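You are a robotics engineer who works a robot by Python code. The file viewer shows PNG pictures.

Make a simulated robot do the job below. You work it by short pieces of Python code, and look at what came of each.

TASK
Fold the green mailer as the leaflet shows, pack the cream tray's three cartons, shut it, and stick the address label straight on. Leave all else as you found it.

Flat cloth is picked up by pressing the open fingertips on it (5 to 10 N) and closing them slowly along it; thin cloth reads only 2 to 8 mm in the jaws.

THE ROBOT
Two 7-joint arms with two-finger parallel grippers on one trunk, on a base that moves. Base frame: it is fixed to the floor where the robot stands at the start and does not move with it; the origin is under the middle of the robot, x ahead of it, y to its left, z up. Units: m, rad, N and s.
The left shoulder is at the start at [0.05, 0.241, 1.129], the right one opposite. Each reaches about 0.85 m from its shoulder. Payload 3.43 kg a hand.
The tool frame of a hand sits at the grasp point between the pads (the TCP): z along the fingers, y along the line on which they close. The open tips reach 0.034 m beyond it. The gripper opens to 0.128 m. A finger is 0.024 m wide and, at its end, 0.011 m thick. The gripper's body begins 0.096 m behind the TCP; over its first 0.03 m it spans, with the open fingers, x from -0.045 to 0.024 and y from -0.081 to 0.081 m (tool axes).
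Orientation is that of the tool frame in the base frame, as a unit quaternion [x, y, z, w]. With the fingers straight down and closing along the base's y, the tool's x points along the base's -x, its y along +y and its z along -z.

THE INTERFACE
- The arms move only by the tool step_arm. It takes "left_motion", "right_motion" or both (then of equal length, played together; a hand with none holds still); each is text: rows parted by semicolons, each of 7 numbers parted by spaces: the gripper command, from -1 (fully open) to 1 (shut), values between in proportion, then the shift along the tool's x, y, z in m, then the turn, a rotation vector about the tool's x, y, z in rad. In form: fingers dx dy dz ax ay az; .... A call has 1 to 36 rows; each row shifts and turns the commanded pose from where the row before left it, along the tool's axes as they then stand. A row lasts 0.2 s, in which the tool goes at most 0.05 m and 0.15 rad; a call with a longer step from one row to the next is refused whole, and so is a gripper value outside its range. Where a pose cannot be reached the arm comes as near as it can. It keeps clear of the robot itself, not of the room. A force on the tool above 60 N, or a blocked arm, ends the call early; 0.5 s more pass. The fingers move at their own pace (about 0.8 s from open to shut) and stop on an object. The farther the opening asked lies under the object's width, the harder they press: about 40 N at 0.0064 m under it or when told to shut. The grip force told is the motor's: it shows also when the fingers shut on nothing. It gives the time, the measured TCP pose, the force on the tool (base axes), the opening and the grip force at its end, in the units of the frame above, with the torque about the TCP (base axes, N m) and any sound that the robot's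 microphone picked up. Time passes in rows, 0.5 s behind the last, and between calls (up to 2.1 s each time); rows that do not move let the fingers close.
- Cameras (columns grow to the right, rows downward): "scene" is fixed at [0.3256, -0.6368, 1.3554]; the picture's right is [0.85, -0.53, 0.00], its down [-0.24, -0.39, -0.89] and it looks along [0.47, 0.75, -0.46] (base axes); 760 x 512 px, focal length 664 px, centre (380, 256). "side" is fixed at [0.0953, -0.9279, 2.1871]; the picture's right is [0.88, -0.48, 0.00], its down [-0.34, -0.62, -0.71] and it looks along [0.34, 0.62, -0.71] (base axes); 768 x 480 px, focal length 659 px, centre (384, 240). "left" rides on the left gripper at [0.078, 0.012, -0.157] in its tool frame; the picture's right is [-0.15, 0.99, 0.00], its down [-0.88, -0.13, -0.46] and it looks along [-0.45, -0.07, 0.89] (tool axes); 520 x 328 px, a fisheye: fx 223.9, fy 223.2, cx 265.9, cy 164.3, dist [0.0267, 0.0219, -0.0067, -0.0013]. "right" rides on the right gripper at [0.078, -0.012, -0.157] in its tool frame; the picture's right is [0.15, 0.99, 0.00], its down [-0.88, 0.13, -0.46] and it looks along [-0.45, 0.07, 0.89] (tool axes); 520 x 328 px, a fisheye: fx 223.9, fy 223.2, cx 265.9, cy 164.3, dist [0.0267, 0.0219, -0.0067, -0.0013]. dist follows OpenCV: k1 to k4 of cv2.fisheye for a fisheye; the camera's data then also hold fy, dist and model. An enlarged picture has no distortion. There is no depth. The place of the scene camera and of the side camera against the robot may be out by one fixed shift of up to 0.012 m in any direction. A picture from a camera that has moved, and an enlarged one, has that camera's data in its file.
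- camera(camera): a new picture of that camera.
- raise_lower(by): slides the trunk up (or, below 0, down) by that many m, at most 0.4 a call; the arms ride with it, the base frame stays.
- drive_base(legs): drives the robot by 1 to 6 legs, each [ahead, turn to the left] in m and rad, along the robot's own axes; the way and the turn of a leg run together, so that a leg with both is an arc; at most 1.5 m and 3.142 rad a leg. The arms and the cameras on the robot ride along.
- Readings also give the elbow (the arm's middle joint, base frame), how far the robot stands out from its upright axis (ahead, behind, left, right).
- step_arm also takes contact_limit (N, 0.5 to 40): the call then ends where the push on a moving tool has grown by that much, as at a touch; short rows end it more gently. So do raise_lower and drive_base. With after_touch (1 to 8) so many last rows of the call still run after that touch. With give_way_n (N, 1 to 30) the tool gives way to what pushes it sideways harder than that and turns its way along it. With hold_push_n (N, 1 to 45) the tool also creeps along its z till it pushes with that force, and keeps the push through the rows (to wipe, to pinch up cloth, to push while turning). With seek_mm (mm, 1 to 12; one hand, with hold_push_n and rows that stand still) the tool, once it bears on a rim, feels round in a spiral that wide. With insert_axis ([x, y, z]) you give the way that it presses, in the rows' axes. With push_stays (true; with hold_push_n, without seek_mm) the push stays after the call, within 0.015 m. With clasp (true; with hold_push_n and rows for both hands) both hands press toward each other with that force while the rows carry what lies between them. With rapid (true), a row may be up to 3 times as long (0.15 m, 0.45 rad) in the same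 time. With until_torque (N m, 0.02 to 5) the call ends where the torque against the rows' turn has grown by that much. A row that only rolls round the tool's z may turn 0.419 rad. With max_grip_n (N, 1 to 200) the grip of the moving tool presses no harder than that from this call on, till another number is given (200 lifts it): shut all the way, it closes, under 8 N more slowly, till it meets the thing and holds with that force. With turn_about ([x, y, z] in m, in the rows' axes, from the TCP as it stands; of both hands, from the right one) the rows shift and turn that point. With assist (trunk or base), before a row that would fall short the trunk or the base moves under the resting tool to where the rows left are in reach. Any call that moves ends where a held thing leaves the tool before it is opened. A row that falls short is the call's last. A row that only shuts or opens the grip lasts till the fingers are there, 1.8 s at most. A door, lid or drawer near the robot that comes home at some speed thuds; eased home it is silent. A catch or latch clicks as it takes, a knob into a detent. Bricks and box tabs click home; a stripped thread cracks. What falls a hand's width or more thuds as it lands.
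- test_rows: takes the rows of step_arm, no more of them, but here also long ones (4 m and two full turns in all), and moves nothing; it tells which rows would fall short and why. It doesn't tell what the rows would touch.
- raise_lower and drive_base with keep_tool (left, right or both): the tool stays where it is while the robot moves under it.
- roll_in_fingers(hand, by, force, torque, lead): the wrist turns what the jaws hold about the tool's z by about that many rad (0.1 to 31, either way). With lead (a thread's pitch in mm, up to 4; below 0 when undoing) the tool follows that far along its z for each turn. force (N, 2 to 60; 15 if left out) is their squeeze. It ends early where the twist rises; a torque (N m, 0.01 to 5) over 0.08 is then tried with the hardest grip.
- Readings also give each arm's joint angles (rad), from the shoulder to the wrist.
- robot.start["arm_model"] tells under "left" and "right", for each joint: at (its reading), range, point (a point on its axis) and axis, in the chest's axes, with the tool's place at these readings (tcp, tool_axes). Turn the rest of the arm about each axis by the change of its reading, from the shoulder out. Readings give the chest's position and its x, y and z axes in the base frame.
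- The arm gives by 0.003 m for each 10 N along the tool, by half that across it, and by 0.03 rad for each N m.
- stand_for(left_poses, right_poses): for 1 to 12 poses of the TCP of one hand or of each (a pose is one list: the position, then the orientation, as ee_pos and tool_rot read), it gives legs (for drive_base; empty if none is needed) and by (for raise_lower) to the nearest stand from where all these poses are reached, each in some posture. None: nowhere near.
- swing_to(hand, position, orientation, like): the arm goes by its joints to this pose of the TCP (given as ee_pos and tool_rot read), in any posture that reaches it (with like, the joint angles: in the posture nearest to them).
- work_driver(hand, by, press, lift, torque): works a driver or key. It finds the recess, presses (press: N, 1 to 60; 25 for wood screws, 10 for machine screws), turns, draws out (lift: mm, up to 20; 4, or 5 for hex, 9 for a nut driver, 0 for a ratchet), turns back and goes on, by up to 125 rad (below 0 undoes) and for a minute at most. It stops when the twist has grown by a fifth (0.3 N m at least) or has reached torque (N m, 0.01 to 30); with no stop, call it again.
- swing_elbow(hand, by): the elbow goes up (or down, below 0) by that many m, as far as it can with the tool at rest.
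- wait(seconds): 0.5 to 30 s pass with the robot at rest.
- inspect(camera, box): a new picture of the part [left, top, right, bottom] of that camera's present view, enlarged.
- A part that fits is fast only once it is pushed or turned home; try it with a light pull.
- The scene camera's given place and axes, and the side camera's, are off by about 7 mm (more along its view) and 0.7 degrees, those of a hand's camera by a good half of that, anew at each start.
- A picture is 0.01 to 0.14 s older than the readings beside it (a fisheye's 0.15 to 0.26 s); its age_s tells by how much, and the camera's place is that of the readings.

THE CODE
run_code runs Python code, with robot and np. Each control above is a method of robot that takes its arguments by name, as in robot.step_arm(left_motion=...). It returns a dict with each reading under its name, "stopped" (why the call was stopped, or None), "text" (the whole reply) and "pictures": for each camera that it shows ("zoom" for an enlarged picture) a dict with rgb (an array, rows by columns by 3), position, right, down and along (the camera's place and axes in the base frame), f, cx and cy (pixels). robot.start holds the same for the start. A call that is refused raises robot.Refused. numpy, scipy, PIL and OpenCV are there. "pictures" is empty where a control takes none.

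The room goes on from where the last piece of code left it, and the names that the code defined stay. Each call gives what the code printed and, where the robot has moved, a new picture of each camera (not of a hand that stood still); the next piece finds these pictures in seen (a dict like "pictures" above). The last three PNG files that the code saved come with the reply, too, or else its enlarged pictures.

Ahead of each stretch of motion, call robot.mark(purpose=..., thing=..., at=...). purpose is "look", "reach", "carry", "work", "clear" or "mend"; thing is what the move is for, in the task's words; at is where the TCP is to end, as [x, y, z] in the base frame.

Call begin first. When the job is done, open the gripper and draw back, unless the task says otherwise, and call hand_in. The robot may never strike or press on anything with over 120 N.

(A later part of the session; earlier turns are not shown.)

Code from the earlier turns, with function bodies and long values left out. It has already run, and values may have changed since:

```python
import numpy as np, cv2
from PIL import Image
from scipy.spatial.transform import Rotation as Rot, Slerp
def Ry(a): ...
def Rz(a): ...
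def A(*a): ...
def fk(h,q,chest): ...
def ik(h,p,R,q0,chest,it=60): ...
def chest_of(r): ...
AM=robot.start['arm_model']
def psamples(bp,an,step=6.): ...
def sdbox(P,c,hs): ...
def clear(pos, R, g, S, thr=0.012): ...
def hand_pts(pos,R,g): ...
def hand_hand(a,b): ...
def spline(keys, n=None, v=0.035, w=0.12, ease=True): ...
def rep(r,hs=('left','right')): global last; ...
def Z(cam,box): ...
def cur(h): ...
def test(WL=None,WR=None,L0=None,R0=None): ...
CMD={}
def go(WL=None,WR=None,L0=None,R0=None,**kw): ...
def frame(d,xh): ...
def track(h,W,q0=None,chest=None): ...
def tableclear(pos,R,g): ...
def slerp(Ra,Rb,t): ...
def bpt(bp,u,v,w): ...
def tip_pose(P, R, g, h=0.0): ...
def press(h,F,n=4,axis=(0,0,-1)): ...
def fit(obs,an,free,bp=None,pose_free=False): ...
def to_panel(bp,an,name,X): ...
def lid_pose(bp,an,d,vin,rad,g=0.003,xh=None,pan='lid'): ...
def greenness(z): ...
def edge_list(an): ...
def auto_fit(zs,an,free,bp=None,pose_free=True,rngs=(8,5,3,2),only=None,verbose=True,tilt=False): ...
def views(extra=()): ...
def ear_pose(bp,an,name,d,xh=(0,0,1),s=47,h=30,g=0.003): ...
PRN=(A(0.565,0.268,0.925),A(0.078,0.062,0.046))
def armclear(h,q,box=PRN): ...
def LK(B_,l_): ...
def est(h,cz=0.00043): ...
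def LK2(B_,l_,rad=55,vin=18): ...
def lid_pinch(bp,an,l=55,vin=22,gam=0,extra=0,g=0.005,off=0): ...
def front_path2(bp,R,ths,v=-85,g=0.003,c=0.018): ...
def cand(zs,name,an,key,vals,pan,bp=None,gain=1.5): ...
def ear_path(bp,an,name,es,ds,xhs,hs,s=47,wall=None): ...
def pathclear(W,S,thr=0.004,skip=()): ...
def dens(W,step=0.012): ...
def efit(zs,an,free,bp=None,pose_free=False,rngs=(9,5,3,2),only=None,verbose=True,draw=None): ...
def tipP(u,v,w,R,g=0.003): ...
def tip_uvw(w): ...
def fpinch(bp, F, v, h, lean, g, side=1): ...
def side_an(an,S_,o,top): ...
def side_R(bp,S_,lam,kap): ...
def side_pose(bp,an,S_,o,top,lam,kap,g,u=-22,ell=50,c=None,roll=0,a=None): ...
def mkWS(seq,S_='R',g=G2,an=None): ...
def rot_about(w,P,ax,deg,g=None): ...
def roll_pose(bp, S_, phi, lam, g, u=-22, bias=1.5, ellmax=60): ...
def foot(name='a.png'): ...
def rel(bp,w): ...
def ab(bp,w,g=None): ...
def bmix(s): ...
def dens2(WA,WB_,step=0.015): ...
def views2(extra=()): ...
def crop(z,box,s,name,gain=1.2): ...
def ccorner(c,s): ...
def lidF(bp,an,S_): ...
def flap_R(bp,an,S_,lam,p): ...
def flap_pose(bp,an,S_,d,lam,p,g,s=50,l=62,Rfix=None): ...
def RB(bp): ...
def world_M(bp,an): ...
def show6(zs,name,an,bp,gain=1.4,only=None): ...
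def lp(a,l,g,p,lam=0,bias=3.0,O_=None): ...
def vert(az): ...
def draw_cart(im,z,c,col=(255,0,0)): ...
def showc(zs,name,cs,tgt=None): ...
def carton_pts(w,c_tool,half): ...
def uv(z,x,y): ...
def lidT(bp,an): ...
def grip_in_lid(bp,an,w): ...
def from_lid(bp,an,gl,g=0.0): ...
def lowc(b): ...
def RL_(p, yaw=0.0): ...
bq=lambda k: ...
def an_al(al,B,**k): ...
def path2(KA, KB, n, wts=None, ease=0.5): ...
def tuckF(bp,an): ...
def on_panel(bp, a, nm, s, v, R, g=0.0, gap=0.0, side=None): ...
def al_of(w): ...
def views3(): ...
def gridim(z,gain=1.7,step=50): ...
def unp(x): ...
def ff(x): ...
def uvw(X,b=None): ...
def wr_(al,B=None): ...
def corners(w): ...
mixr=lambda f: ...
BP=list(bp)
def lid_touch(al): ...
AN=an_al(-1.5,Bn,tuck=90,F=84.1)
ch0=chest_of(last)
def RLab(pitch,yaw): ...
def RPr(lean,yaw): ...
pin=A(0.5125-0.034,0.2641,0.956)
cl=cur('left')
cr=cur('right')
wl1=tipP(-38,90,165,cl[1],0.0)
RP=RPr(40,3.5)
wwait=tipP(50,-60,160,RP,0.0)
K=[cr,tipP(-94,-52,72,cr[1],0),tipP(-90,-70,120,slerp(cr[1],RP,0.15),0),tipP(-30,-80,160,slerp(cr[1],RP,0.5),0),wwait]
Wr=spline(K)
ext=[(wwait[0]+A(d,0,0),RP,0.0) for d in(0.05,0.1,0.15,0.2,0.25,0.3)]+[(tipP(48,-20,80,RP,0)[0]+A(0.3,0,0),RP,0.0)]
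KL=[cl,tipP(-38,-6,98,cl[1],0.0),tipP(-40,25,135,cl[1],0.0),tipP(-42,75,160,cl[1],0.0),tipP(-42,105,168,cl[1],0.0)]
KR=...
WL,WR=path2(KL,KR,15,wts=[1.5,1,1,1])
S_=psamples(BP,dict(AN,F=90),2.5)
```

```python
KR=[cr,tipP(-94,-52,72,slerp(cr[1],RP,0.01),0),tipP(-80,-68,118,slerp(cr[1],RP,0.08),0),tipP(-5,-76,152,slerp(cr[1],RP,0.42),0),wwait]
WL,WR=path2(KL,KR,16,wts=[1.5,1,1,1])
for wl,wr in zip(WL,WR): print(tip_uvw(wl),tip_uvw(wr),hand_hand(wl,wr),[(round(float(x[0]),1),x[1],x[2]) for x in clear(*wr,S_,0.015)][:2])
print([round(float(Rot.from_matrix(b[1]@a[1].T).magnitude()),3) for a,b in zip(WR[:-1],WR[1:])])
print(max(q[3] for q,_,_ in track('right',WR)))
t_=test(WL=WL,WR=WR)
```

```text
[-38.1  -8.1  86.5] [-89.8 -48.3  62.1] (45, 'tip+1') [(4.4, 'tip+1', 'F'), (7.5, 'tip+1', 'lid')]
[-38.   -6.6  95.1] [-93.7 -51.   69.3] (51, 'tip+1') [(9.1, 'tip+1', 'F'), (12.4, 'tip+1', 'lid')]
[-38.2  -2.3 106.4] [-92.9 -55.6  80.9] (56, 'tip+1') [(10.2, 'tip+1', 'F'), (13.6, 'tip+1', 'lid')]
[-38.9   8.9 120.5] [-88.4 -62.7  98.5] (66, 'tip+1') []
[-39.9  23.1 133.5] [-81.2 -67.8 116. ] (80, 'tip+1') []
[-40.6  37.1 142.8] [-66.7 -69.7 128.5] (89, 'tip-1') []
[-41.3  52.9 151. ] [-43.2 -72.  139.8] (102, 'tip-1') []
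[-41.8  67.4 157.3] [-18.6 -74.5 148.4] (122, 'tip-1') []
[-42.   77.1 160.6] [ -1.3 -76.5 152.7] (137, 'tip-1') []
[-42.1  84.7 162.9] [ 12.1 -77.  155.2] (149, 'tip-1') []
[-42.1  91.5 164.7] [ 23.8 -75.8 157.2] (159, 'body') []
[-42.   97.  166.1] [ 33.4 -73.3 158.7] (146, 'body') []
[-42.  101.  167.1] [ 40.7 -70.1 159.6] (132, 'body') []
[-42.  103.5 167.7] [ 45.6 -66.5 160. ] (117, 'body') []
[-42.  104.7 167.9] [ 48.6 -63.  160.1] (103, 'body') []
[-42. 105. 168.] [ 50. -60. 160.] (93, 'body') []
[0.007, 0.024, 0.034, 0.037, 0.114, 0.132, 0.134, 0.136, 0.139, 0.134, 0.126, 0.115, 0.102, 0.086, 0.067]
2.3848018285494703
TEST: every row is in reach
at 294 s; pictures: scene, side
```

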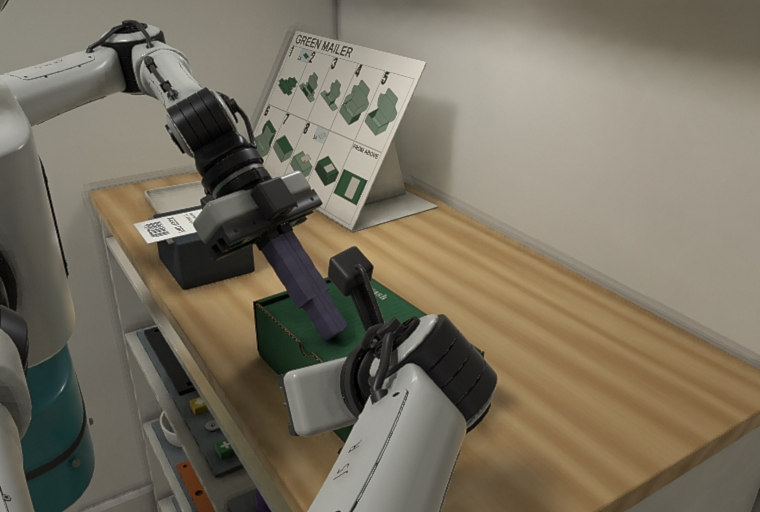

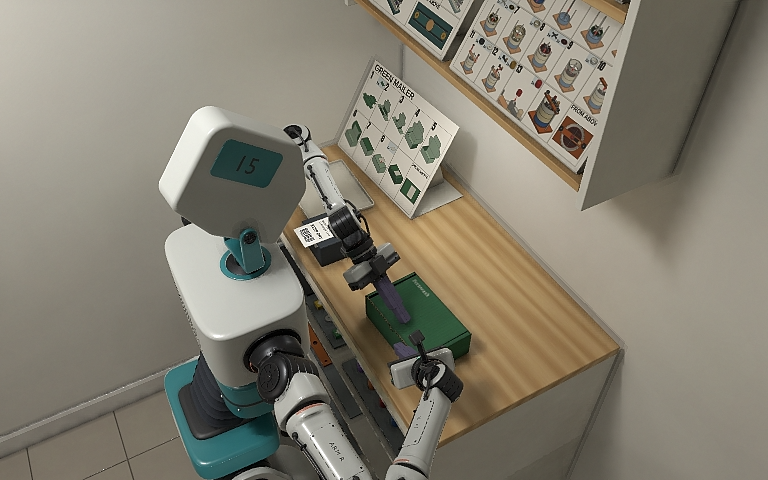

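```python
robot.mark(purpose='clear',thing='shut green mailer',at=WL[-1][0].tolist())
r=go(WL=WL,WR=WR)
zA=Z('side',[355,262,475,385]);zB=Z('scene',[240,235,500,475]);zC=Z('right',[150,0,400,220]);zD=Z('left',[170,0,450,220])
Image.fromarray(gridim(zA)).save('s1.png');Image.fromarray(gridim(zB)).save('s2.png')
Image.fromarray(np.hstack([gridim(zC),gridim(zD)])).save('s3.png')
cr=CMD['right']
t_=test(WR=[(cr[0]+A(d,0,0),RP,0.0) for d in(0.05,0.1,0.15,0.2,0.25,0.3)]+[(tipP(48,-20,80,RP,0)[0]+A(0.3,0,0),RP,0.0)],R0=cr)
```

```text
t 297.2 stopped: None
  left pos [0.5845 0.0197 1.0711] z [ 0.225 -0.671 -0.707] x [-0.215  0.673 -0.708] F [0.8, 0.2, -0.1] M [0.0, 0.0, 0.01] gap 0.0 gf 30.8 q [ 1.84  0.9  -1.44  2.29  1.77 -0.94  0.22]
  right pos [ 0.6693 -0.165   1.0662] z [ 0.65   0.036 -0.759] x [0.758 0.034 0.651] F [-0.2, -0.5, 0.1] M [-0.01, 0.01, 0.03] gap 0.0004 gf 27.6 q [-0.63  2.36  1.02  2.32 -1.71  1.14  1.49]
  > left joints allow a turn about the tool's z of: [3.142, -2.793]
  > right joints allow a turn about the tool's z of: [1.571, -4.363]
  > stops so far: 1
  chest [0.22, -0.0005, 1.1304] [0.2216, 0.0049, 0.003]
  err left [ 2.7 -1.3 -1.4] [ 0.1   0.06 -0.11]
  err right [-0.1 -2.6 -0.3] [ 0.34 -0.63 -0.7 ]
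TEST: right hand would fall short: row 5, 6, 7 (row 5: joint 1, 2 at its end (1 is at the shoulder); short by 0.046 m and 0.0 rad; another posture of the arm reaches the last pose; with assist the robot looks for a place from which the rows are in reach)
at 297 s; pictures: scene, right, left, side, s1.png, s2.png, s3.png
```

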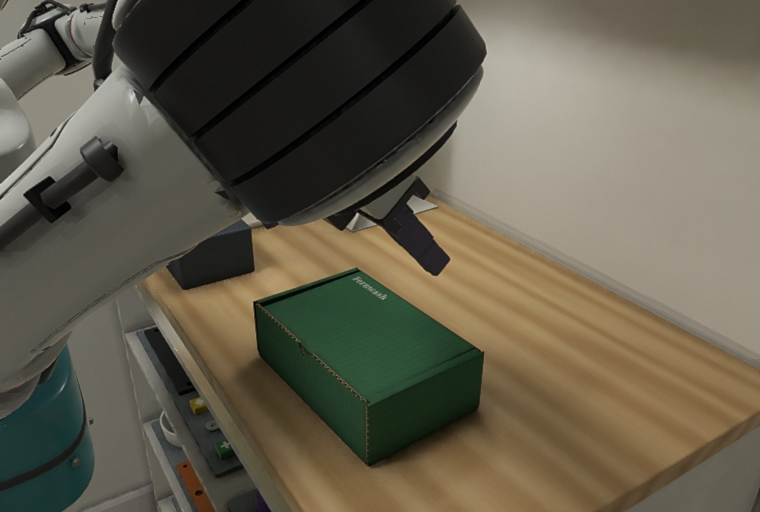

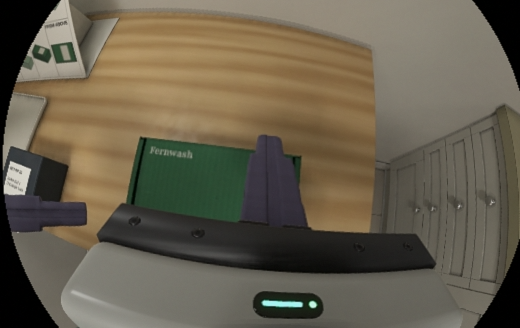

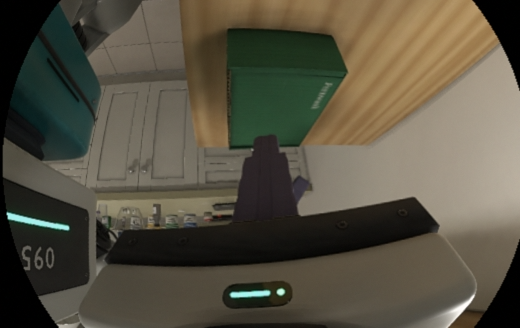

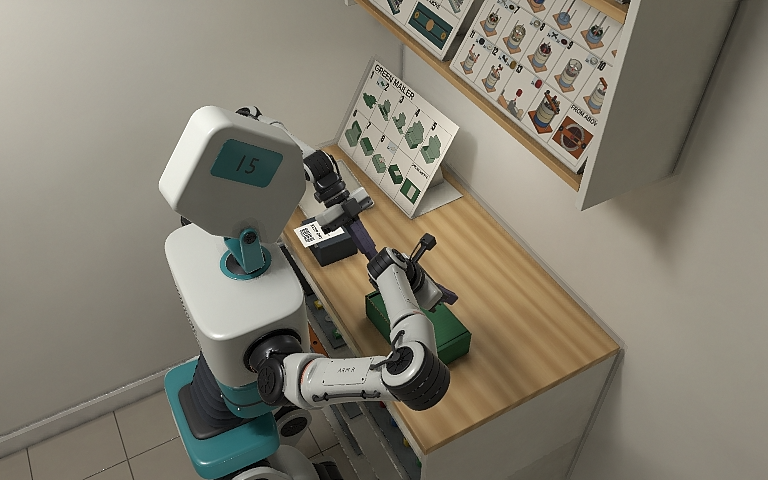

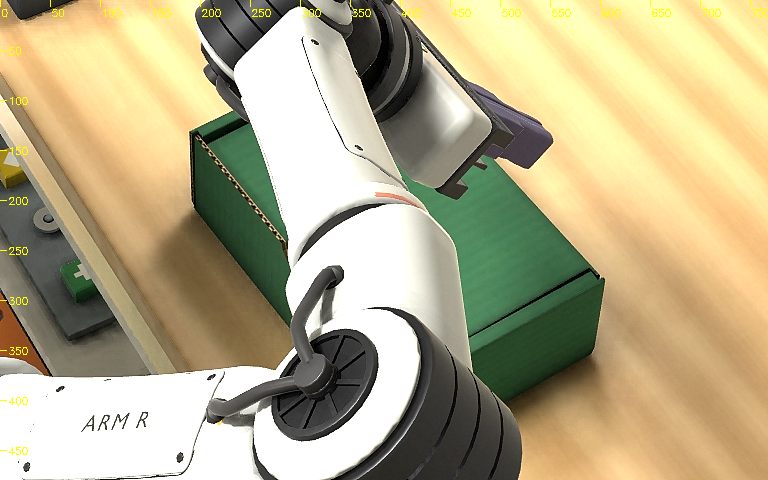

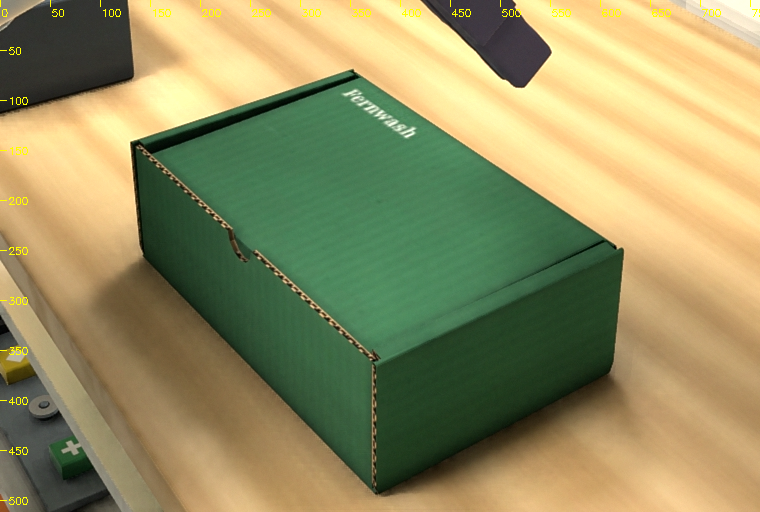

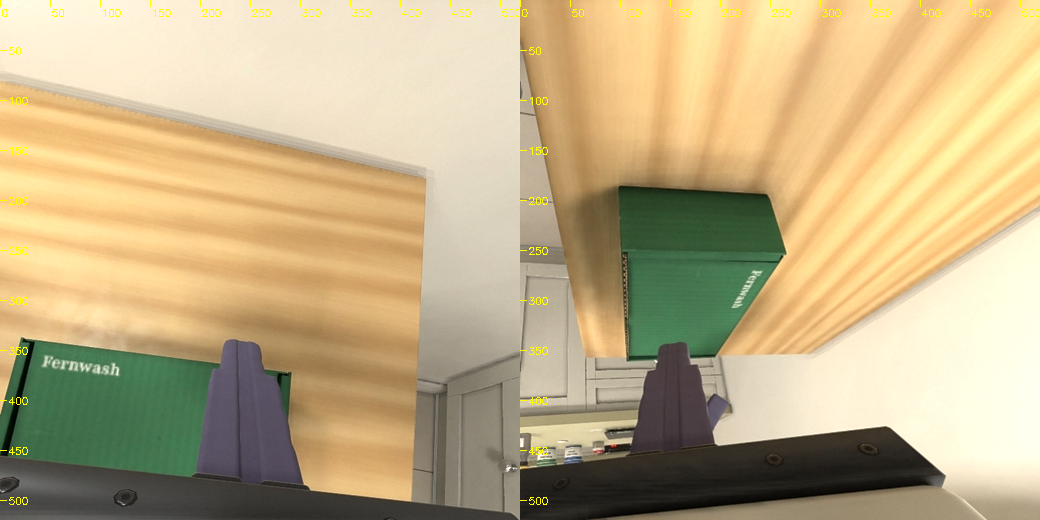

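```python
ch0=chest_of(last);qn=np.array(last['right_joint angles'])
for back in(0.28,):
    ch=(ch0[0]-A(back,0,0),ch0[1])
    for tgt,nm in((wwait,'wait'),(tipP(45,-110,165,RP,0),'wait right')):
      for q0 in([1.76,0.32,-1.52,0.91,-1.86,1.17,0.58],[1.0,0.3,-0.8,0.91,-1.86,1.17,0.58],[0.8,0.0,-0.0,0.91,-2.6,1.17,0.2]):
        qt,e=ik('right',tgt[0],RP,np.array(q0,float),ch,it=200)
        P=np.array([(lambda o:o[0]+o[1]@A(0,0,0.034))(fk('right',qn+(qt-qn)*f,ch)) for f in np.linspace(0,1,9)])
        print(nm,qt.round(2),np.max(e).round(4),'len',np.linalg.norm(np.diff(P,axis=0),axis=1).sum().round(2));print(P.round(2).tolist())
# reach in the present branch, by how far the base goes back and trunk height
for back in(0.2,0.23,0.26,0.28):
  for dz in(0,-0.05,-0.1):
    o=[]
    for ln,az in((40,3.5),(45,20),(45,35),(50,20)):
        q=qn.copy();w=tipP(40,-20,80,RPr(ln,az),0)
        for f in np.linspace(0,1,12): q,e=ik('right',wwait[0]+(w[0]-wwait[0])*f,slerp(RP,w[1],f),q,(ch0[0]+f*A(-back,0,dz),ch0[1]))
        o.append((round(float(np.max(e)),3),q[:2].round(2).tolist()))
    print(back,dz,o)
```

```text
wait [ 1.77  0.39 -1.53  1.06 -1.88  1.19  0.66] 0.0 len 0.92
[[0.41, -0.16, 1.04], [0.46, -0.32, 1.1], [0.47, -0.45, 1.11], [0.47, -0.52, 1.06], [0.51, -0.51, 0.99], [0.56, -0.43, 0.94], [0.62, -0.32, 0.93], [0.66, -0.22, 0.97], [0.69, -0.16, 1.04]]
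wait [ 1.53  0.32 -1.04  1.06 -2.26  1.41  0.55] 0.0001 len 1.01
[[0.41, -0.16, 1.04], [0.47, -0.32, 1.12], [0.47, -0.46, 1.14], [0.47, -0.55, 1.1], [0.5, -0.57, 1.02], [0.55, -0.5, 0.96], [0.62, -0.39, 0.94], [0.67, -0.27, 0.97], [0.69, -0.16, 1.04]]
wait [ 1.36  0.16 -0.59  1.06 -2.64  1.56  0.36] 0.0 len 1.14
[[0.41, -0.16, 1.04], [0.48, -0.32, 1.14], [0.48, -0.47, 1.17], [0.47, -0.59, 1.13], [0.48, -0.62, 1.05], [0.54, -0.57, 0.97], [0.61, -0.45, 0.94], [0.67, -0.31, 0.97], [0.69, -0.16, 1.04]]
wait right [ 1.77  0.5  -1.51  1.1  -1.85  1.19  0.58] 0.0001 len 0.87
[[0.41, -0.16, 1.04], [0.46, -0.31, 1.1], [0.47, -0.45, 1.11], [0.47, -0.52, 1.07], [0.5, -0.52, 1.0], [0.55, -0.45, 0.95], [0.61, -0.35, 0.95], [0.65, -0.26, 0.97], [0.69, -0.21, 1.05]]
wait right [ 1.51  0.42 -1.    1.1  -2.22  1.41  0.47] 0.0001 len 0.96
[[0.41, -0.16, 1.04], [0.47, -0.31, 1.12], [0.47, -0.45, 1.15], [0.47, -0.55, 1.11], [0.49, -0.57, 1.04], [0.54, -0.53, 0.98], [0.61, -0.43, 0.96], [0.66, -0.31, 0.98], [0.69, -0.21, 1.05]]
wait right [ 1.31  0.19 -0.41  1.1  -2.72  1.61  0.22] 0.0 len 1.13
[[0.41, -0.16, 1.04], [0.48, -0.31, 1.14], [0.48, -0.47, 1.19], [0.46, -0.59, 1.16], [0.47, -0.64, 1.08], [0.52, -0.61, 1.0], [0.6, -0.5, 0.96], [0.66, -0.36, 0.98], [0.69, -0.21, 1.05]]
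0.2 0 [(0.028, [-1.14, 2.56]), (0.0, [-1.11, 2.54]), (0.0, [-1.09, 2.49]), (0.0, [-1.08, 2.53])]
0.2 -0.05 [(0.022, [-1.14, 2.56]), (0.0, [-1.01, 2.55]), (0.0, [-1.09, 2.45]), (0.0, [-1.0, 2.51])]
0.2 -0.1 [(0.022, [-1.14, 2.56]), (0.0, [-0.95, 2.54]), (0.0, [-1.04, 2.46]), (0.0, [-0.93, 2.51])]
0.23 0 [(0.043, [-1.14, 2.56]), (0.011, [-1.13, 2.56]), (0.002, [-1.13, 2.55]), (0.003, [-1.14, 2.55])]
0.23 -0.05 [(0.037, [-1.14, 2.56]), (0.002, [-1.13, 2.56]), (0.0, [-1.1, 2.54]), (0.0, [-1.09, 2.54])]
0.23 -0.1 [(0.037, [-1.14, 2.56]), (0.0, [-1.13, 2.56]), (0.0, [-1.1, 2.53]), (0.0, [-1.03, 2.54])]
0.26 0 [(0.06, [-1.14, 2.56]), (0.029, [-1.14, 2.56]), (0.022, [-1.14, 2.56]), (0.021, [-1.14, 2.56])]
0.26 -0.05 [(0.054, [-1.14, 2.56]), (0.021, [-1.14, 2.56]), (0.015, [-1.13, 2.56]), (0.01, [-1.14, 2.56])]
0.26 -0.1 [(0.054, [-1.14, 2.56]), (0.019, [-1.14, 2.56]), (0.012, [-1.14, 2.56]), (0.009, [-1.14, 2.55])]
0.28 0 [(0.073, [-1.14, 2.56]), (0.043, [-1.14, 2.56]), (0.038, [-1.14, 2.56]), (0.035, [-1.14, 2.56])]
0.28 -0.05 [(0.066, [-1.14, 2.56]), (0.034, [-1.14, 2.56]), (0.029, [-1.14, 2.56]), (0.024, [-1.14, 2.56])]
0.28 -0.1 [(0.065, [-1.14, 2.56]), (0.032, [-1.14, 2.56]), (0.028, [-1.13, 2.56]), (0.02, [-1.14, 2.56])]
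at 297 s; pictures: none, as the robot has not moved
```

```python
cl=cur('left');ql=np.array(last['left_joint angles'])
LC0=A(0.5525,0.2641,0.9552)   # label centre
def pinch_pose(yw,depth=0.0185):
    R=RLab(0,-yw);lead=0.012*np.sin(np.radians(yw))
    tipc=A(0.4955+depth-lead,0.2641+0.004,0.956);return (tipc-R@A(0,0,0.034),R,0.0)
def carry_pose(wp,centre,yaw,pitch):
    # hand pose that puts the label's centre at 'centre', yawed and pitched (far end down)
    Q=Rz(yaw)@Ry(pitch);return (centre+Q@(wp[0]-LC0),Q@wp[1],wp[2])
print((Ry(10)@A(1,0,0)).round(2))
for back in(0.13,0.16,0.19):
  ch=(ch0[0]-A(back,0,0),ch0[1])
  for yw in(25,35,45):
    wp=pinch_pose(yw);s0=(cl[0]-A(back,0,0),cl[1],0.0);pre=(wp[0]-wp[1][:,2]*0.035,wp[1],0.0)
    K=[s0,(A(0.44,0.17,1.04),slerp(s0[1],wp[1],0.35),0.0),(pre[0]+A(0,-0.01,0.025),slerp(s0[1],wp[1],0.85),0.0),pre,wp]
    Wa=spline(K);pl=carry_pose(wp,bpt(BP,0,-20,84),3.5,10)
    Wc=spline([wp,carry_pose(wp,LC0+A(0,0,0.05),0,10),carry_pose(wp,bpt(BP,0,-20,120),3.5,10),pl])
    tr=track('left',Wa+Wc,q0=ql,chest=ch);Q=np.array([t[0] for t in tr])
    wr_x=[fk('left',q,ch)[2][5] for q in Q];dmin=min(sdbox(np.array([p]),ch[0]+A(0.0,0,-0.15),A(0.14,0.17,0.3))[0] for p in wr_x)
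    print(back,yw,'err',round(max(float(np.max(t[1])) for t in tr),4),'j4max',Q[:,3].max().round(2),'j6',Q[:,5].min().round(2),Q[:,5].max().round(2),'j2min',Q[:,1].min().round(2),'wrist-chest',round(float(dmin),3),Q[len(Wa)-1].round(2),Q[-1].round(2))
  o=[]
  for ln,az in((40,3.5),(42,15),(45,20)):
        q=qn.copy();w=tipP(48,-20,80,RPr(ln,az),0)
        for f in np.linspace(0,1,12): q,e=ik('right',wwait[0]+(w[0]-wwait[0])*f,slerp(RP,w[1],f),q,(ch0[0]+f*A(-back,0,0),ch0[1]))
        o.append((round(float(np.max(e)),3),q[:2].round(2).tolist()))
  print('   right',o)
```

```text
[ 0.98  0.   -0.17]
0.13 25 err 0.0521 j4max 2.5 j6 -1.55 -0.15 j2min -0.11 wrist-chest 0.095 [ 2.26  2.56 -2.56  2.43  1.99 -0.36 -2.74] [ 1.86 -0.11 -2.18  2.03  0.18 -1.55  0.77]
0.13 35 err 0.0363 j4max 2.5 j6 -1.37 -0.17 j2min 0.05 wrist-chest 0.115 [ 2.4   2.55 -2.56  2.29  2.14 -0.61 -2.86] [ 1.83  0.05 -2.22  2.1  -0.05 -1.37  0.76]
0.13 45 err 0.0245 j4max 2.5 j6 -0.96 1.13 j2min 0.26 wrist-chest 0.142 [ 2.56  2.55 -2.55  2.14  2.17 -0.9  -2.85] [ 1.6   0.34 -2.05  2.11  2.83  1.07 -2.61]
   right [(0.006, [-1.13, 2.54]), (0.0, [-0.98, 2.53]), (0.0, [-0.99, 2.47])]
0.16 25 err 0.0334 j4max 2.5 j6 -0.98 1.44 j2min 0.17 wrist-chest 0.112 [ 2.15  2.21 -2.56  2.41  2.39 -0.05 -2.98] [ 1.24  0.17 -1.73  1.95  2.85  1.43 -2.99]
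0.16 35 err 0.0251 j4max 2.5 j6 -1.26 -0.17 j2min 0.13 wrist-chest 0.138 [ 2.53  2.56 -2.56  2.25  1.99 -0.69 -2.69] [ 1.76  0.13 -2.15  2.02 -0.1  -1.26  0.67]
0.16 45 err 0.2276 j4max 2.5 j6 -1.07 -0.44 j2min 0.41 wrist-chest 0.164 [ 2.69  2.56 -2.56  2.1   2.07 -0.95 -2.75] [ 0.89  0.41 -1.29  2.02 -0.17 -0.79 -0.32]
   right [(0.014, [-1.14, 2.56]), (0.0, [-1.09, 2.53]), (0.0, [-1.03, 2.51])]
0.19 25 err 0.035 j4max 2.5 j6 -0.95 1.34 j2min 0.19 wrist-chest 0.14 [ 1.83  1.67 -2.54  2.28  1.66  0.6  -2.11] [ 1.23  0.19 -1.7   1.86  2.85  1.32 -2.99]
0.19 35 err 0.0403 j4max 2.48 j6 -0.94 1.13 j2min 0.32 wrist-chest 0.167 [ 2.28  2.11 -2.56  2.25  2.49 -0.28 -2.99] [ 1.25  0.32 -1.69  1.92  2.85  1.07 -2.99]
0.19 45 err 0.0459 j4max 2.42 j6 -0.94 1.03 j2min 0.07 wrist-chest 0.171 [ 2.39  2.12 -2.56  2.13  2.51 -0.56 -2.98] [ 1.97  0.07 -2.43  1.92  2.81  1.03 -2.03]
   right [(0.027, [-1.14, 2.56]), (0.007, [-1.13, 2.55]), (0.0, [-1.11, 2.54])]
at 297 s; pictures: none, as the robot has not moved
```

```python
B0_=A(0.2216,0.0049,0)
def moved(back,turn,f=1.0):
    th=np.radians(turn*f);d=-back*f
    dxy=A(d,0,0) if abs(th)<1e-6 else A(d*np.sin(th)/th,d*(1-np.cos(th))/th,0)
    Q=Rz(turn*f);T=lambda p:B0_+dxy+Q@(p-B0_)
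    return (T(ch0[0]),Q@ch0[1]),T,Q
def leftplan(s0,yw):
    wp=pinch_pose(yw);pre=(wp[0]-wp[1][:,2]*0.03,wp[1],0.0)
    K=[s0,(A(0.45,0.17,1.04),slerp(s0[1],wp[1],0.35),0.0),(pre[0]+A(0,-0.015,0.025),slerp(s0[1],wp[1],0.85),0.0),pre,wp]
    Wa=spline(K);pl=carry_pose(wp,bpt(BP,0,-20,84),3.5,10)
    Wc=spline([wp,carry_pose(wp,LC0+A(0,0,0.05),0,10),carry_pose(wp,bpt(BP,0,-20,120),3.5,10),pl])
    return Wa,Wc
for back,turn in((0.21,10),(0.22,14),(0.24,14),(0.23,18),(0.25,20)):
  ch,T,Q=moved(back,turn)
  for yw in(0,10,20):
    Wa,Wc=leftplan((T(cl[0]),Q@cl[1],0.0),yw)
    tr=track('left',Wa+Wc,q0=ql,chest=ch);Qs=np.array([t[0] for t in tr])
    dmin=min(sdbox(np.array([ch[1].T@(fk('left',q,ch)[2][5]-ch[0])]),A(0.0,0,-0.15),A(0.14,0.17,0.3))[0] for q in Qs)
    print(back,turn,yw,'err',round(max(float(np.max(t[1])) for t in tr),4),'j4max',Qs[:,3].max().round(2),'j2min',Qs[:,1].min().round(2),'j3min',Qs[:,2].min().round(2),'wrist-chest',round(float(dmin),3),Qs[len(Wa)-1].round(2),Qs[-1].round(2))
  o=[]
  for ln,az in((40,3.5),(42,15)):
        q=qn.copy();w=tipP(48,-20,80,RPr(ln,az),0)
        for f in np.linspace(0,1,12): q,e=ik('right',wwait[0],RP,q,moved(back,turn,f)[0])
        e0=np.max(e)
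        for f in np.linspace(0,1,12): q,e=ik('right',wwait[0]+(w[0]-wwait[0])*f,slerp(RP,w[1],f),q,ch)
        o.append((round(float(e0),3),round(float(np.max(e)),3),q[:2].round(2).tolist()))
  print('   right',o)
```

```text
0.21 10 0 err 0.011 j4max 2.5 j2min -0.37 j3min -2.33 wrist-chest 0.133 [ 1.55  1.   -2.29  2.3  -0.7  -1.32  0.54] [ 1.53 -0.37 -1.9   1.38  0.21 -1.59  0.32]
0.21 10 10 err 0.0011 j4max 2.49 j2min -0.17 j3min -1.79 wrist-chest 0.158 [ 1.11  1.25 -1.77  2.25 -0.9  -0.84  0.51] [ 1.31 -0.17 -1.7   1.56 -0.1  -1.46  0.1 ]
0.21 10 20 err 0.0001 j4max 2.42 j2min -0.02 j3min -1.68 wrist-chest 0.174 [ 1.    1.34 -1.6   2.16 -1.21 -0.56  0.83] [ 1.29 -0.02 -1.68  1.68 -0.14 -1.25  0.07]
   right [(0.0, 0.0, [-0.99, 2.54]), (0.0, 0.0, [-1.0, 2.43])]
0.22 14 0 err 0.0002 j4max 2.46 j2min -0.38 j3min -1.89 wrist-chest 0.15 [ 1.22  1.02 -1.86  2.22 -0.7  -1.1   0.38] [ 1.34 -0.38 -1.74  1.32 -0.02 -1.52  0.12]
0.22 14 10 err 0.0002 j4max 2.41 j2min -0.21 j3min -1.69 wrist-chest 0.166 [ 1.05  1.16 -1.64  2.17 -0.86 -0.74  0.48] [ 1.29 -0.21 -1.69  1.5  -0.11 -1.37  0.07]
0.22 14 20 err 0.0001 j4max 2.34 j2min -0.07 j3min -1.64 wrist-chest 0.175 [ 0.7   1.21 -1.2   2.07 -1.19 -0.37  0.75] [ 1.25 -0.07 -1.64  1.61 -0.15 -1.16  0.02]
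   right [(0.0, 0.0, [-0.97, 2.47]), (0.0, 0.0, [-0.97, 2.35])]
0.24 14 0 err 0.0002 j4max 2.39 j2min -0.38 j3min -1.85 wrist-chest 0.168 [ 1.22  0.99 -1.82  2.15 -0.67 -1.06  0.38] [ 1.34 -0.38 -1.73  1.25 -0.02 -1.46  0.12]
0.24 14 10 err 0.0002 j4max 2.34 j2min -0.22 j3min -1.67 wrist-chest 0.177 [ 1.02  1.12 -1.57  2.1  -0.84 -0.69  0.47] [ 1.29 -0.22 -1.67  1.43 -0.11 -1.3   0.06]
0.24 14 20 err 0.0001 j4max 2.27 j2min -0.07 j3min -1.63 wrist-chest 0.177 [ 0.56  1.12 -0.98  2.01 -1.11 -0.25  0.62] [ 1.26 -0.07 -1.63  1.54 -0.15 -1.1   0.02]
   right [(0.0, 0.0, [-1.0, 2.5]), (0.0, 0.0, [-1.0, 2.39])]
0.23 18 0 err 0.0105 j4max 2.37 j2min -0.39 j3min -1.85 wrist-chest 0.155 [ 1.23  0.94 -1.82  2.13 -0.68 -1.02  0.38] [ 1.14 -0.39 -1.57  1.28 -0.25 -1.42 -0.07]
0.23 18 10 err 0.0002 j4max 2.32 j2min -0.26 j3min -1.69 wrist-chest 0.166 [ 1.01  1.06 -1.53  2.08 -0.84 -0.63  0.44] [ 1.29 -0.26 -1.69  1.44 -0.11 -1.29  0.06]
0.23 18 20 err 0.0002 j4max 2.27 j2min -0.12 j3min -1.69 wrist-chest 0.177 [ 0.51  1.02 -0.87  1.98 -0.98 -0.14  0.43] [ 1.31 -0.12 -1.69  1.54 -0.12 -1.08  0.08]
   right [(0.0, 0.0, [-0.94, 2.4]), (0.0, 0.0, [-0.94, 2.28])]
0.25 20 0 err 0.0416 j4max 2.27 j2min -0.39 j3min -1.79 wrist-chest 0.17 [ 1.23  0.87 -1.77  2.03 -0.66 -0.94  0.38] [ 1.3  -0.39 -1.71  1.22 -0.06 -1.38  0.07]
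0.25 20 10 err 0.0002 j4max 2.27 j2min -0.29 j3min -1.68 wrist-chest 0.178 [ 0.96  0.98 -1.43  1.98 -0.8  -0.54  0.4 ] [ 1.29 -0.29 -1.68  1.35 -0.1  -1.2   0.05]
0.25 20 20 err 0.0002 j4max 2.27 j2min -0.16 j3min -1.67 wrist-chest 0.178 [ 0.57  0.92 -0.87  1.87 -0.62 -0.05  0.05] [ 1.31 -0.16 -1.67  1.45 -0.12 -0.99  0.06]
   right [(0.0, 0.0, [-0.95, 2.38]), (0.0, 0.0, [-0.94, 2.27])]
at 297 s; pictures: none, as the robot has not moved
```

```python
ch,T,Q=moved(0.225,14)
robot.mark(purpose='reach',thing='address label on the printer',at=T(cl[0]).tolist())
r=rep(robot.drive_base(legs=[[-0.225,float(np.radians(14))]],keep_tool='right'))
print(r['text'][-900:])
zs=[Z('side',[280,170,500,400]),Z('scene',[100,130,500,480])]
show6(zs,'s1.png',dict(AN,F=90),BP,only=['lid','F','oR'])
```

```text
t 302.6 stopped: None
  left pos [0.3424 0.0822 1.0732] z [ 0.379 -0.597 -0.707] x [-0.373  0.601 -0.707] F [-0.4, 0.6, 0.0] M [-0.01, -0.01, -0.02] gap 0.0 gf 31.4 q [ 1.84  0.9  -1.43  2.29  1.77 -0.95  0.22]
  right pos [ 0.6662 -0.1642  1.0663] z [ 0.647  0.037 -0.762] x [0.761 0.037 0.648] F [0.4, 0.3, 0.7] M [-0.01, -0.06, -0.02] gap 0.0004 gf 27.1 q [-0.82  2.38  0.89  1.68 -1.69  1.02  1.11]
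  > stops so far: 1
  chest [-0.0057, -0.0278, 1.1308] [-0.0054, -0.0286, 0.24]
 302.6
left_ee_pos: [0.3424, 0.0822, 1.0732]
left_tool_rot: [0.448, 0.808, -0.183, 0.336]
left_force: [-0.4, 0.6, 0.0]
left_wrist_torque: [-0.01, -0.01, -0.02]
left_finger_gap: 0.0
left_grasp_force: 31.4
left_joint angles: [1.841, 0.897, -1.433, 2.292, 1.768, -0.946, 0.22]
left_elbow: [0.125, 0.4872, 1.1913]
right_ee_pos: [0.6662, -0.1642, 1.0663]
right_tool_rot: [0.938, 0.024, 0.345, -0.011]
right_force: [0.4, 0.3, 0.7]
right_wrist_torque: [-0.01, -0.06, -0.02]
right_finger_gap: 0.0004
right_grasp_force: 27.1
right_joint angles: [-0.822, 2.375, 0.892, 1.684, -1.693, 1.025, 1.112]
right_elbow: [0.325, -0.4043, 1.2808]
trunk travel left (down, up): [-0.302, 0.099]
robot x, y, heading: [-0.0054, -0.0286, 0.24]
stands out: [0.652, 0.28, 0.533, 0.519]
chest position: [-0.0057, -0.0278, 1.1308]
chest axes: [[0.9707, 0.2401, 0.0001], [-0.2401, 0.9707, 0.0], [-0.0001, 0.0, 1.0]]
stops so far: 1
at 303 s; pictures: scene, left, side, s1.png
```

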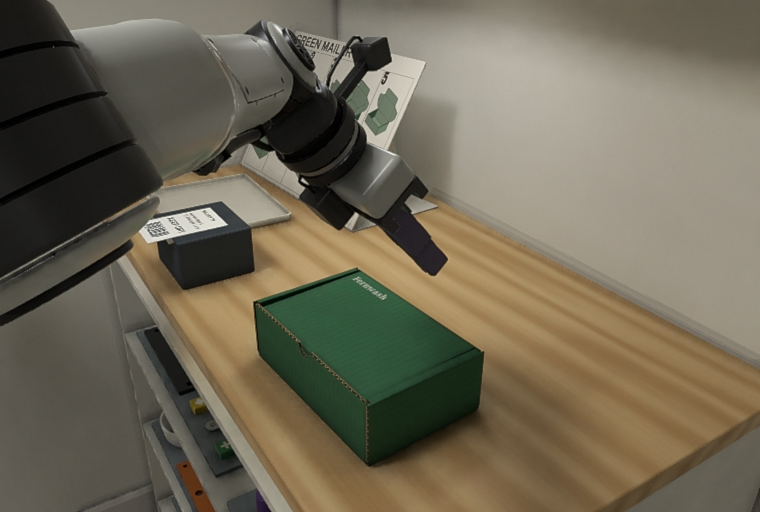

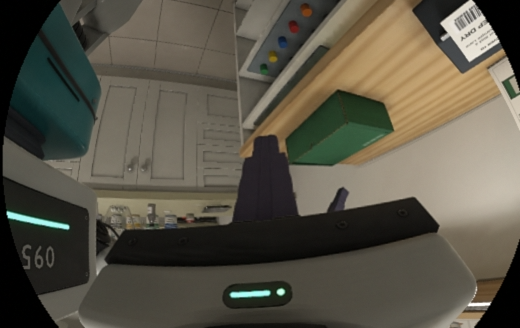

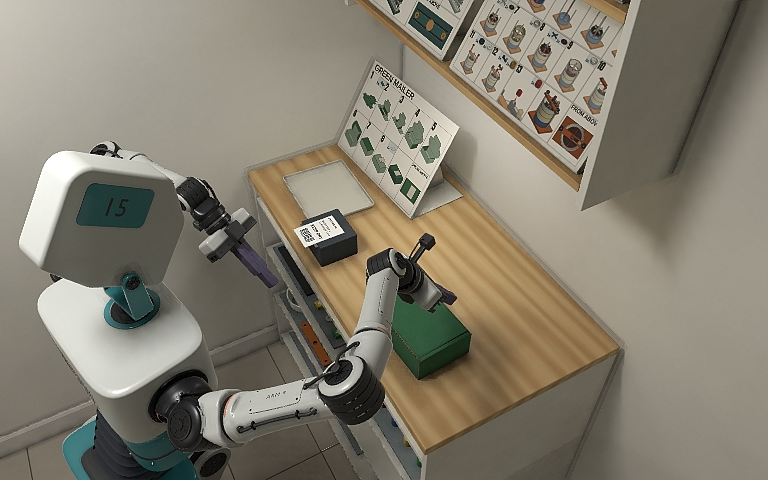

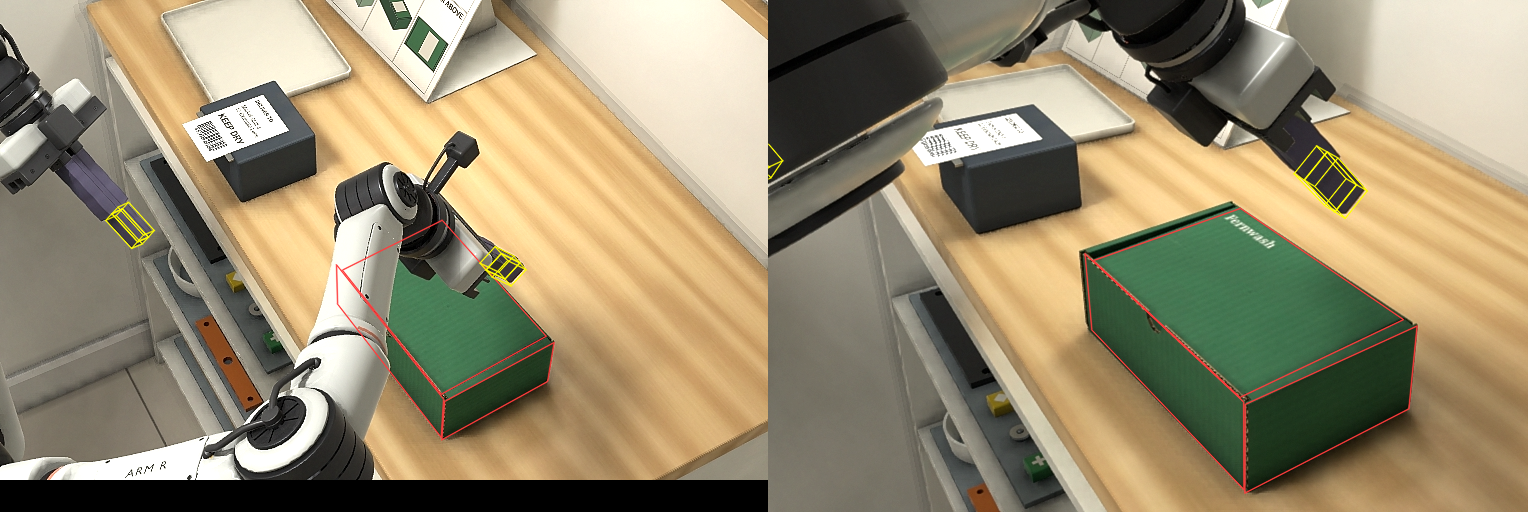

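```python
zs=[Z('side',[380,285,490,390]),Z('scene',[240,255,400,400]),Z('scene',[340,310,500,480]),Z('left',[270,75,410,180]),Z('right',[110,110,330,230])]
an=dict(AN,F=90,B=90.4,lid=91.1)
an,bp=efit(zs,an,['F'],bp=BP,pose_free=True,rngs=(4,3,2),only=['F','oR','oL','B'])
an,bp=efit(zs,an,[],bp=bp,pose_free=True,rngs=(3,2),only=['F','oR','oL','B'])
show6(zs[:2],'s1.png',an,bp,only=['lid','F','oR','oL','B'])
z3=Z('scene',[125,195,245,275]);z4=Z('side',[287,208,352,255])
Image.fromarray(np.hstack([gridim(z3,1.0)[:480],gridim(z4,1.0)[:480]])).save('s2.png')
show6(zs[2:5],'s3.png',an,bp,only=['lid','F','oR','oL','B'])
cl=cur('left');ch0=chest_of(last)
wp=pinch_pose(12);GO_=0.03;pre=(wp[0]-wp[1][:,2]*0.032,wp[1],GO_)
K=[cl,(A(0.405,0.175,1.045),slerp(cl[1],wp[1],0.38),GO_),(pre[0]+A(-0.003,-0.02,0.028),slerp(cl[1],wp[1],0.82),GO_),pre]
Wa=spline(K,v=0.035,w=0.125);print(len(Wa))
print([round(float(min(sdbox(hand_pts(*w),*PRN).min(),tableclear(*w))),3) for w in Wa])
pl=carry_pose(wp,bpt(BP,0,-20,84),3.5,10)
Wc=[wp,carry_pose(wp,LC0+A(0,0,0.05),0,10),carry_pose(wp,bpt(BP,0,-20,120),3.5,10),pl]
t_=test(WL=Wa+Wc)
print([(q.round(2).tolist(),round(float(np.max(e)),4),eb.round(2).tolist()) for q,e,eb in track('left',Wa)[::3]])
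```

```text
{'F': 90.7} [ 0.6375 -0.1033  0.8805  4.12  ] {'F': (42, 0.1), 'oR': (40, 0.2), 'oL': (19, 0.5)}
{} [ 0.6375 -0.1033  0.8805  4.1253] {'F': (42, 0.1), 'oR': (40, 0.2), 'oL': (19, 0.5)}
16
[0.187, 0.169, 0.142, 0.118, 0.098, 0.081, 0.069, 0.057, 0.043, 0.03, 0.02, 0.014, 0.01, 0.006, 0.005, 0.004]
TEST: every row is in reach
[([1.84, 0.91, -1.44, 2.29, 1.75, -0.95, 0.2], 0.0001, [0.12, 0.49, 1.19]), ([1.82, 1.01, -1.49, 2.33, 1.48, -0.93, 0.07], 0.0, [0.1, 0.5, 1.18]), ([1.74, 1.13, -1.58, 2.41, 1.05, -0.84, -0.0], 0.0, [0.06, 0.52, 1.16]), ([1.52, 1.24, -1.65, 2.42, 0.42, -0.7, 0.04], 0.0, [0.03, 0.53, 1.12]), ([1.17, 1.28, -1.61, 2.33, -0.43, -0.62, 0.32], 0.0002, [0.01, 0.52, 1.09]), ([0.98, 1.25, -1.59, 2.21, -0.97, -0.68, 0.56], 0.0, [0.01, 0.52, 1.06])]
at 303 s; pictures: scene, side, s1.png, s2.png, s3.png
```

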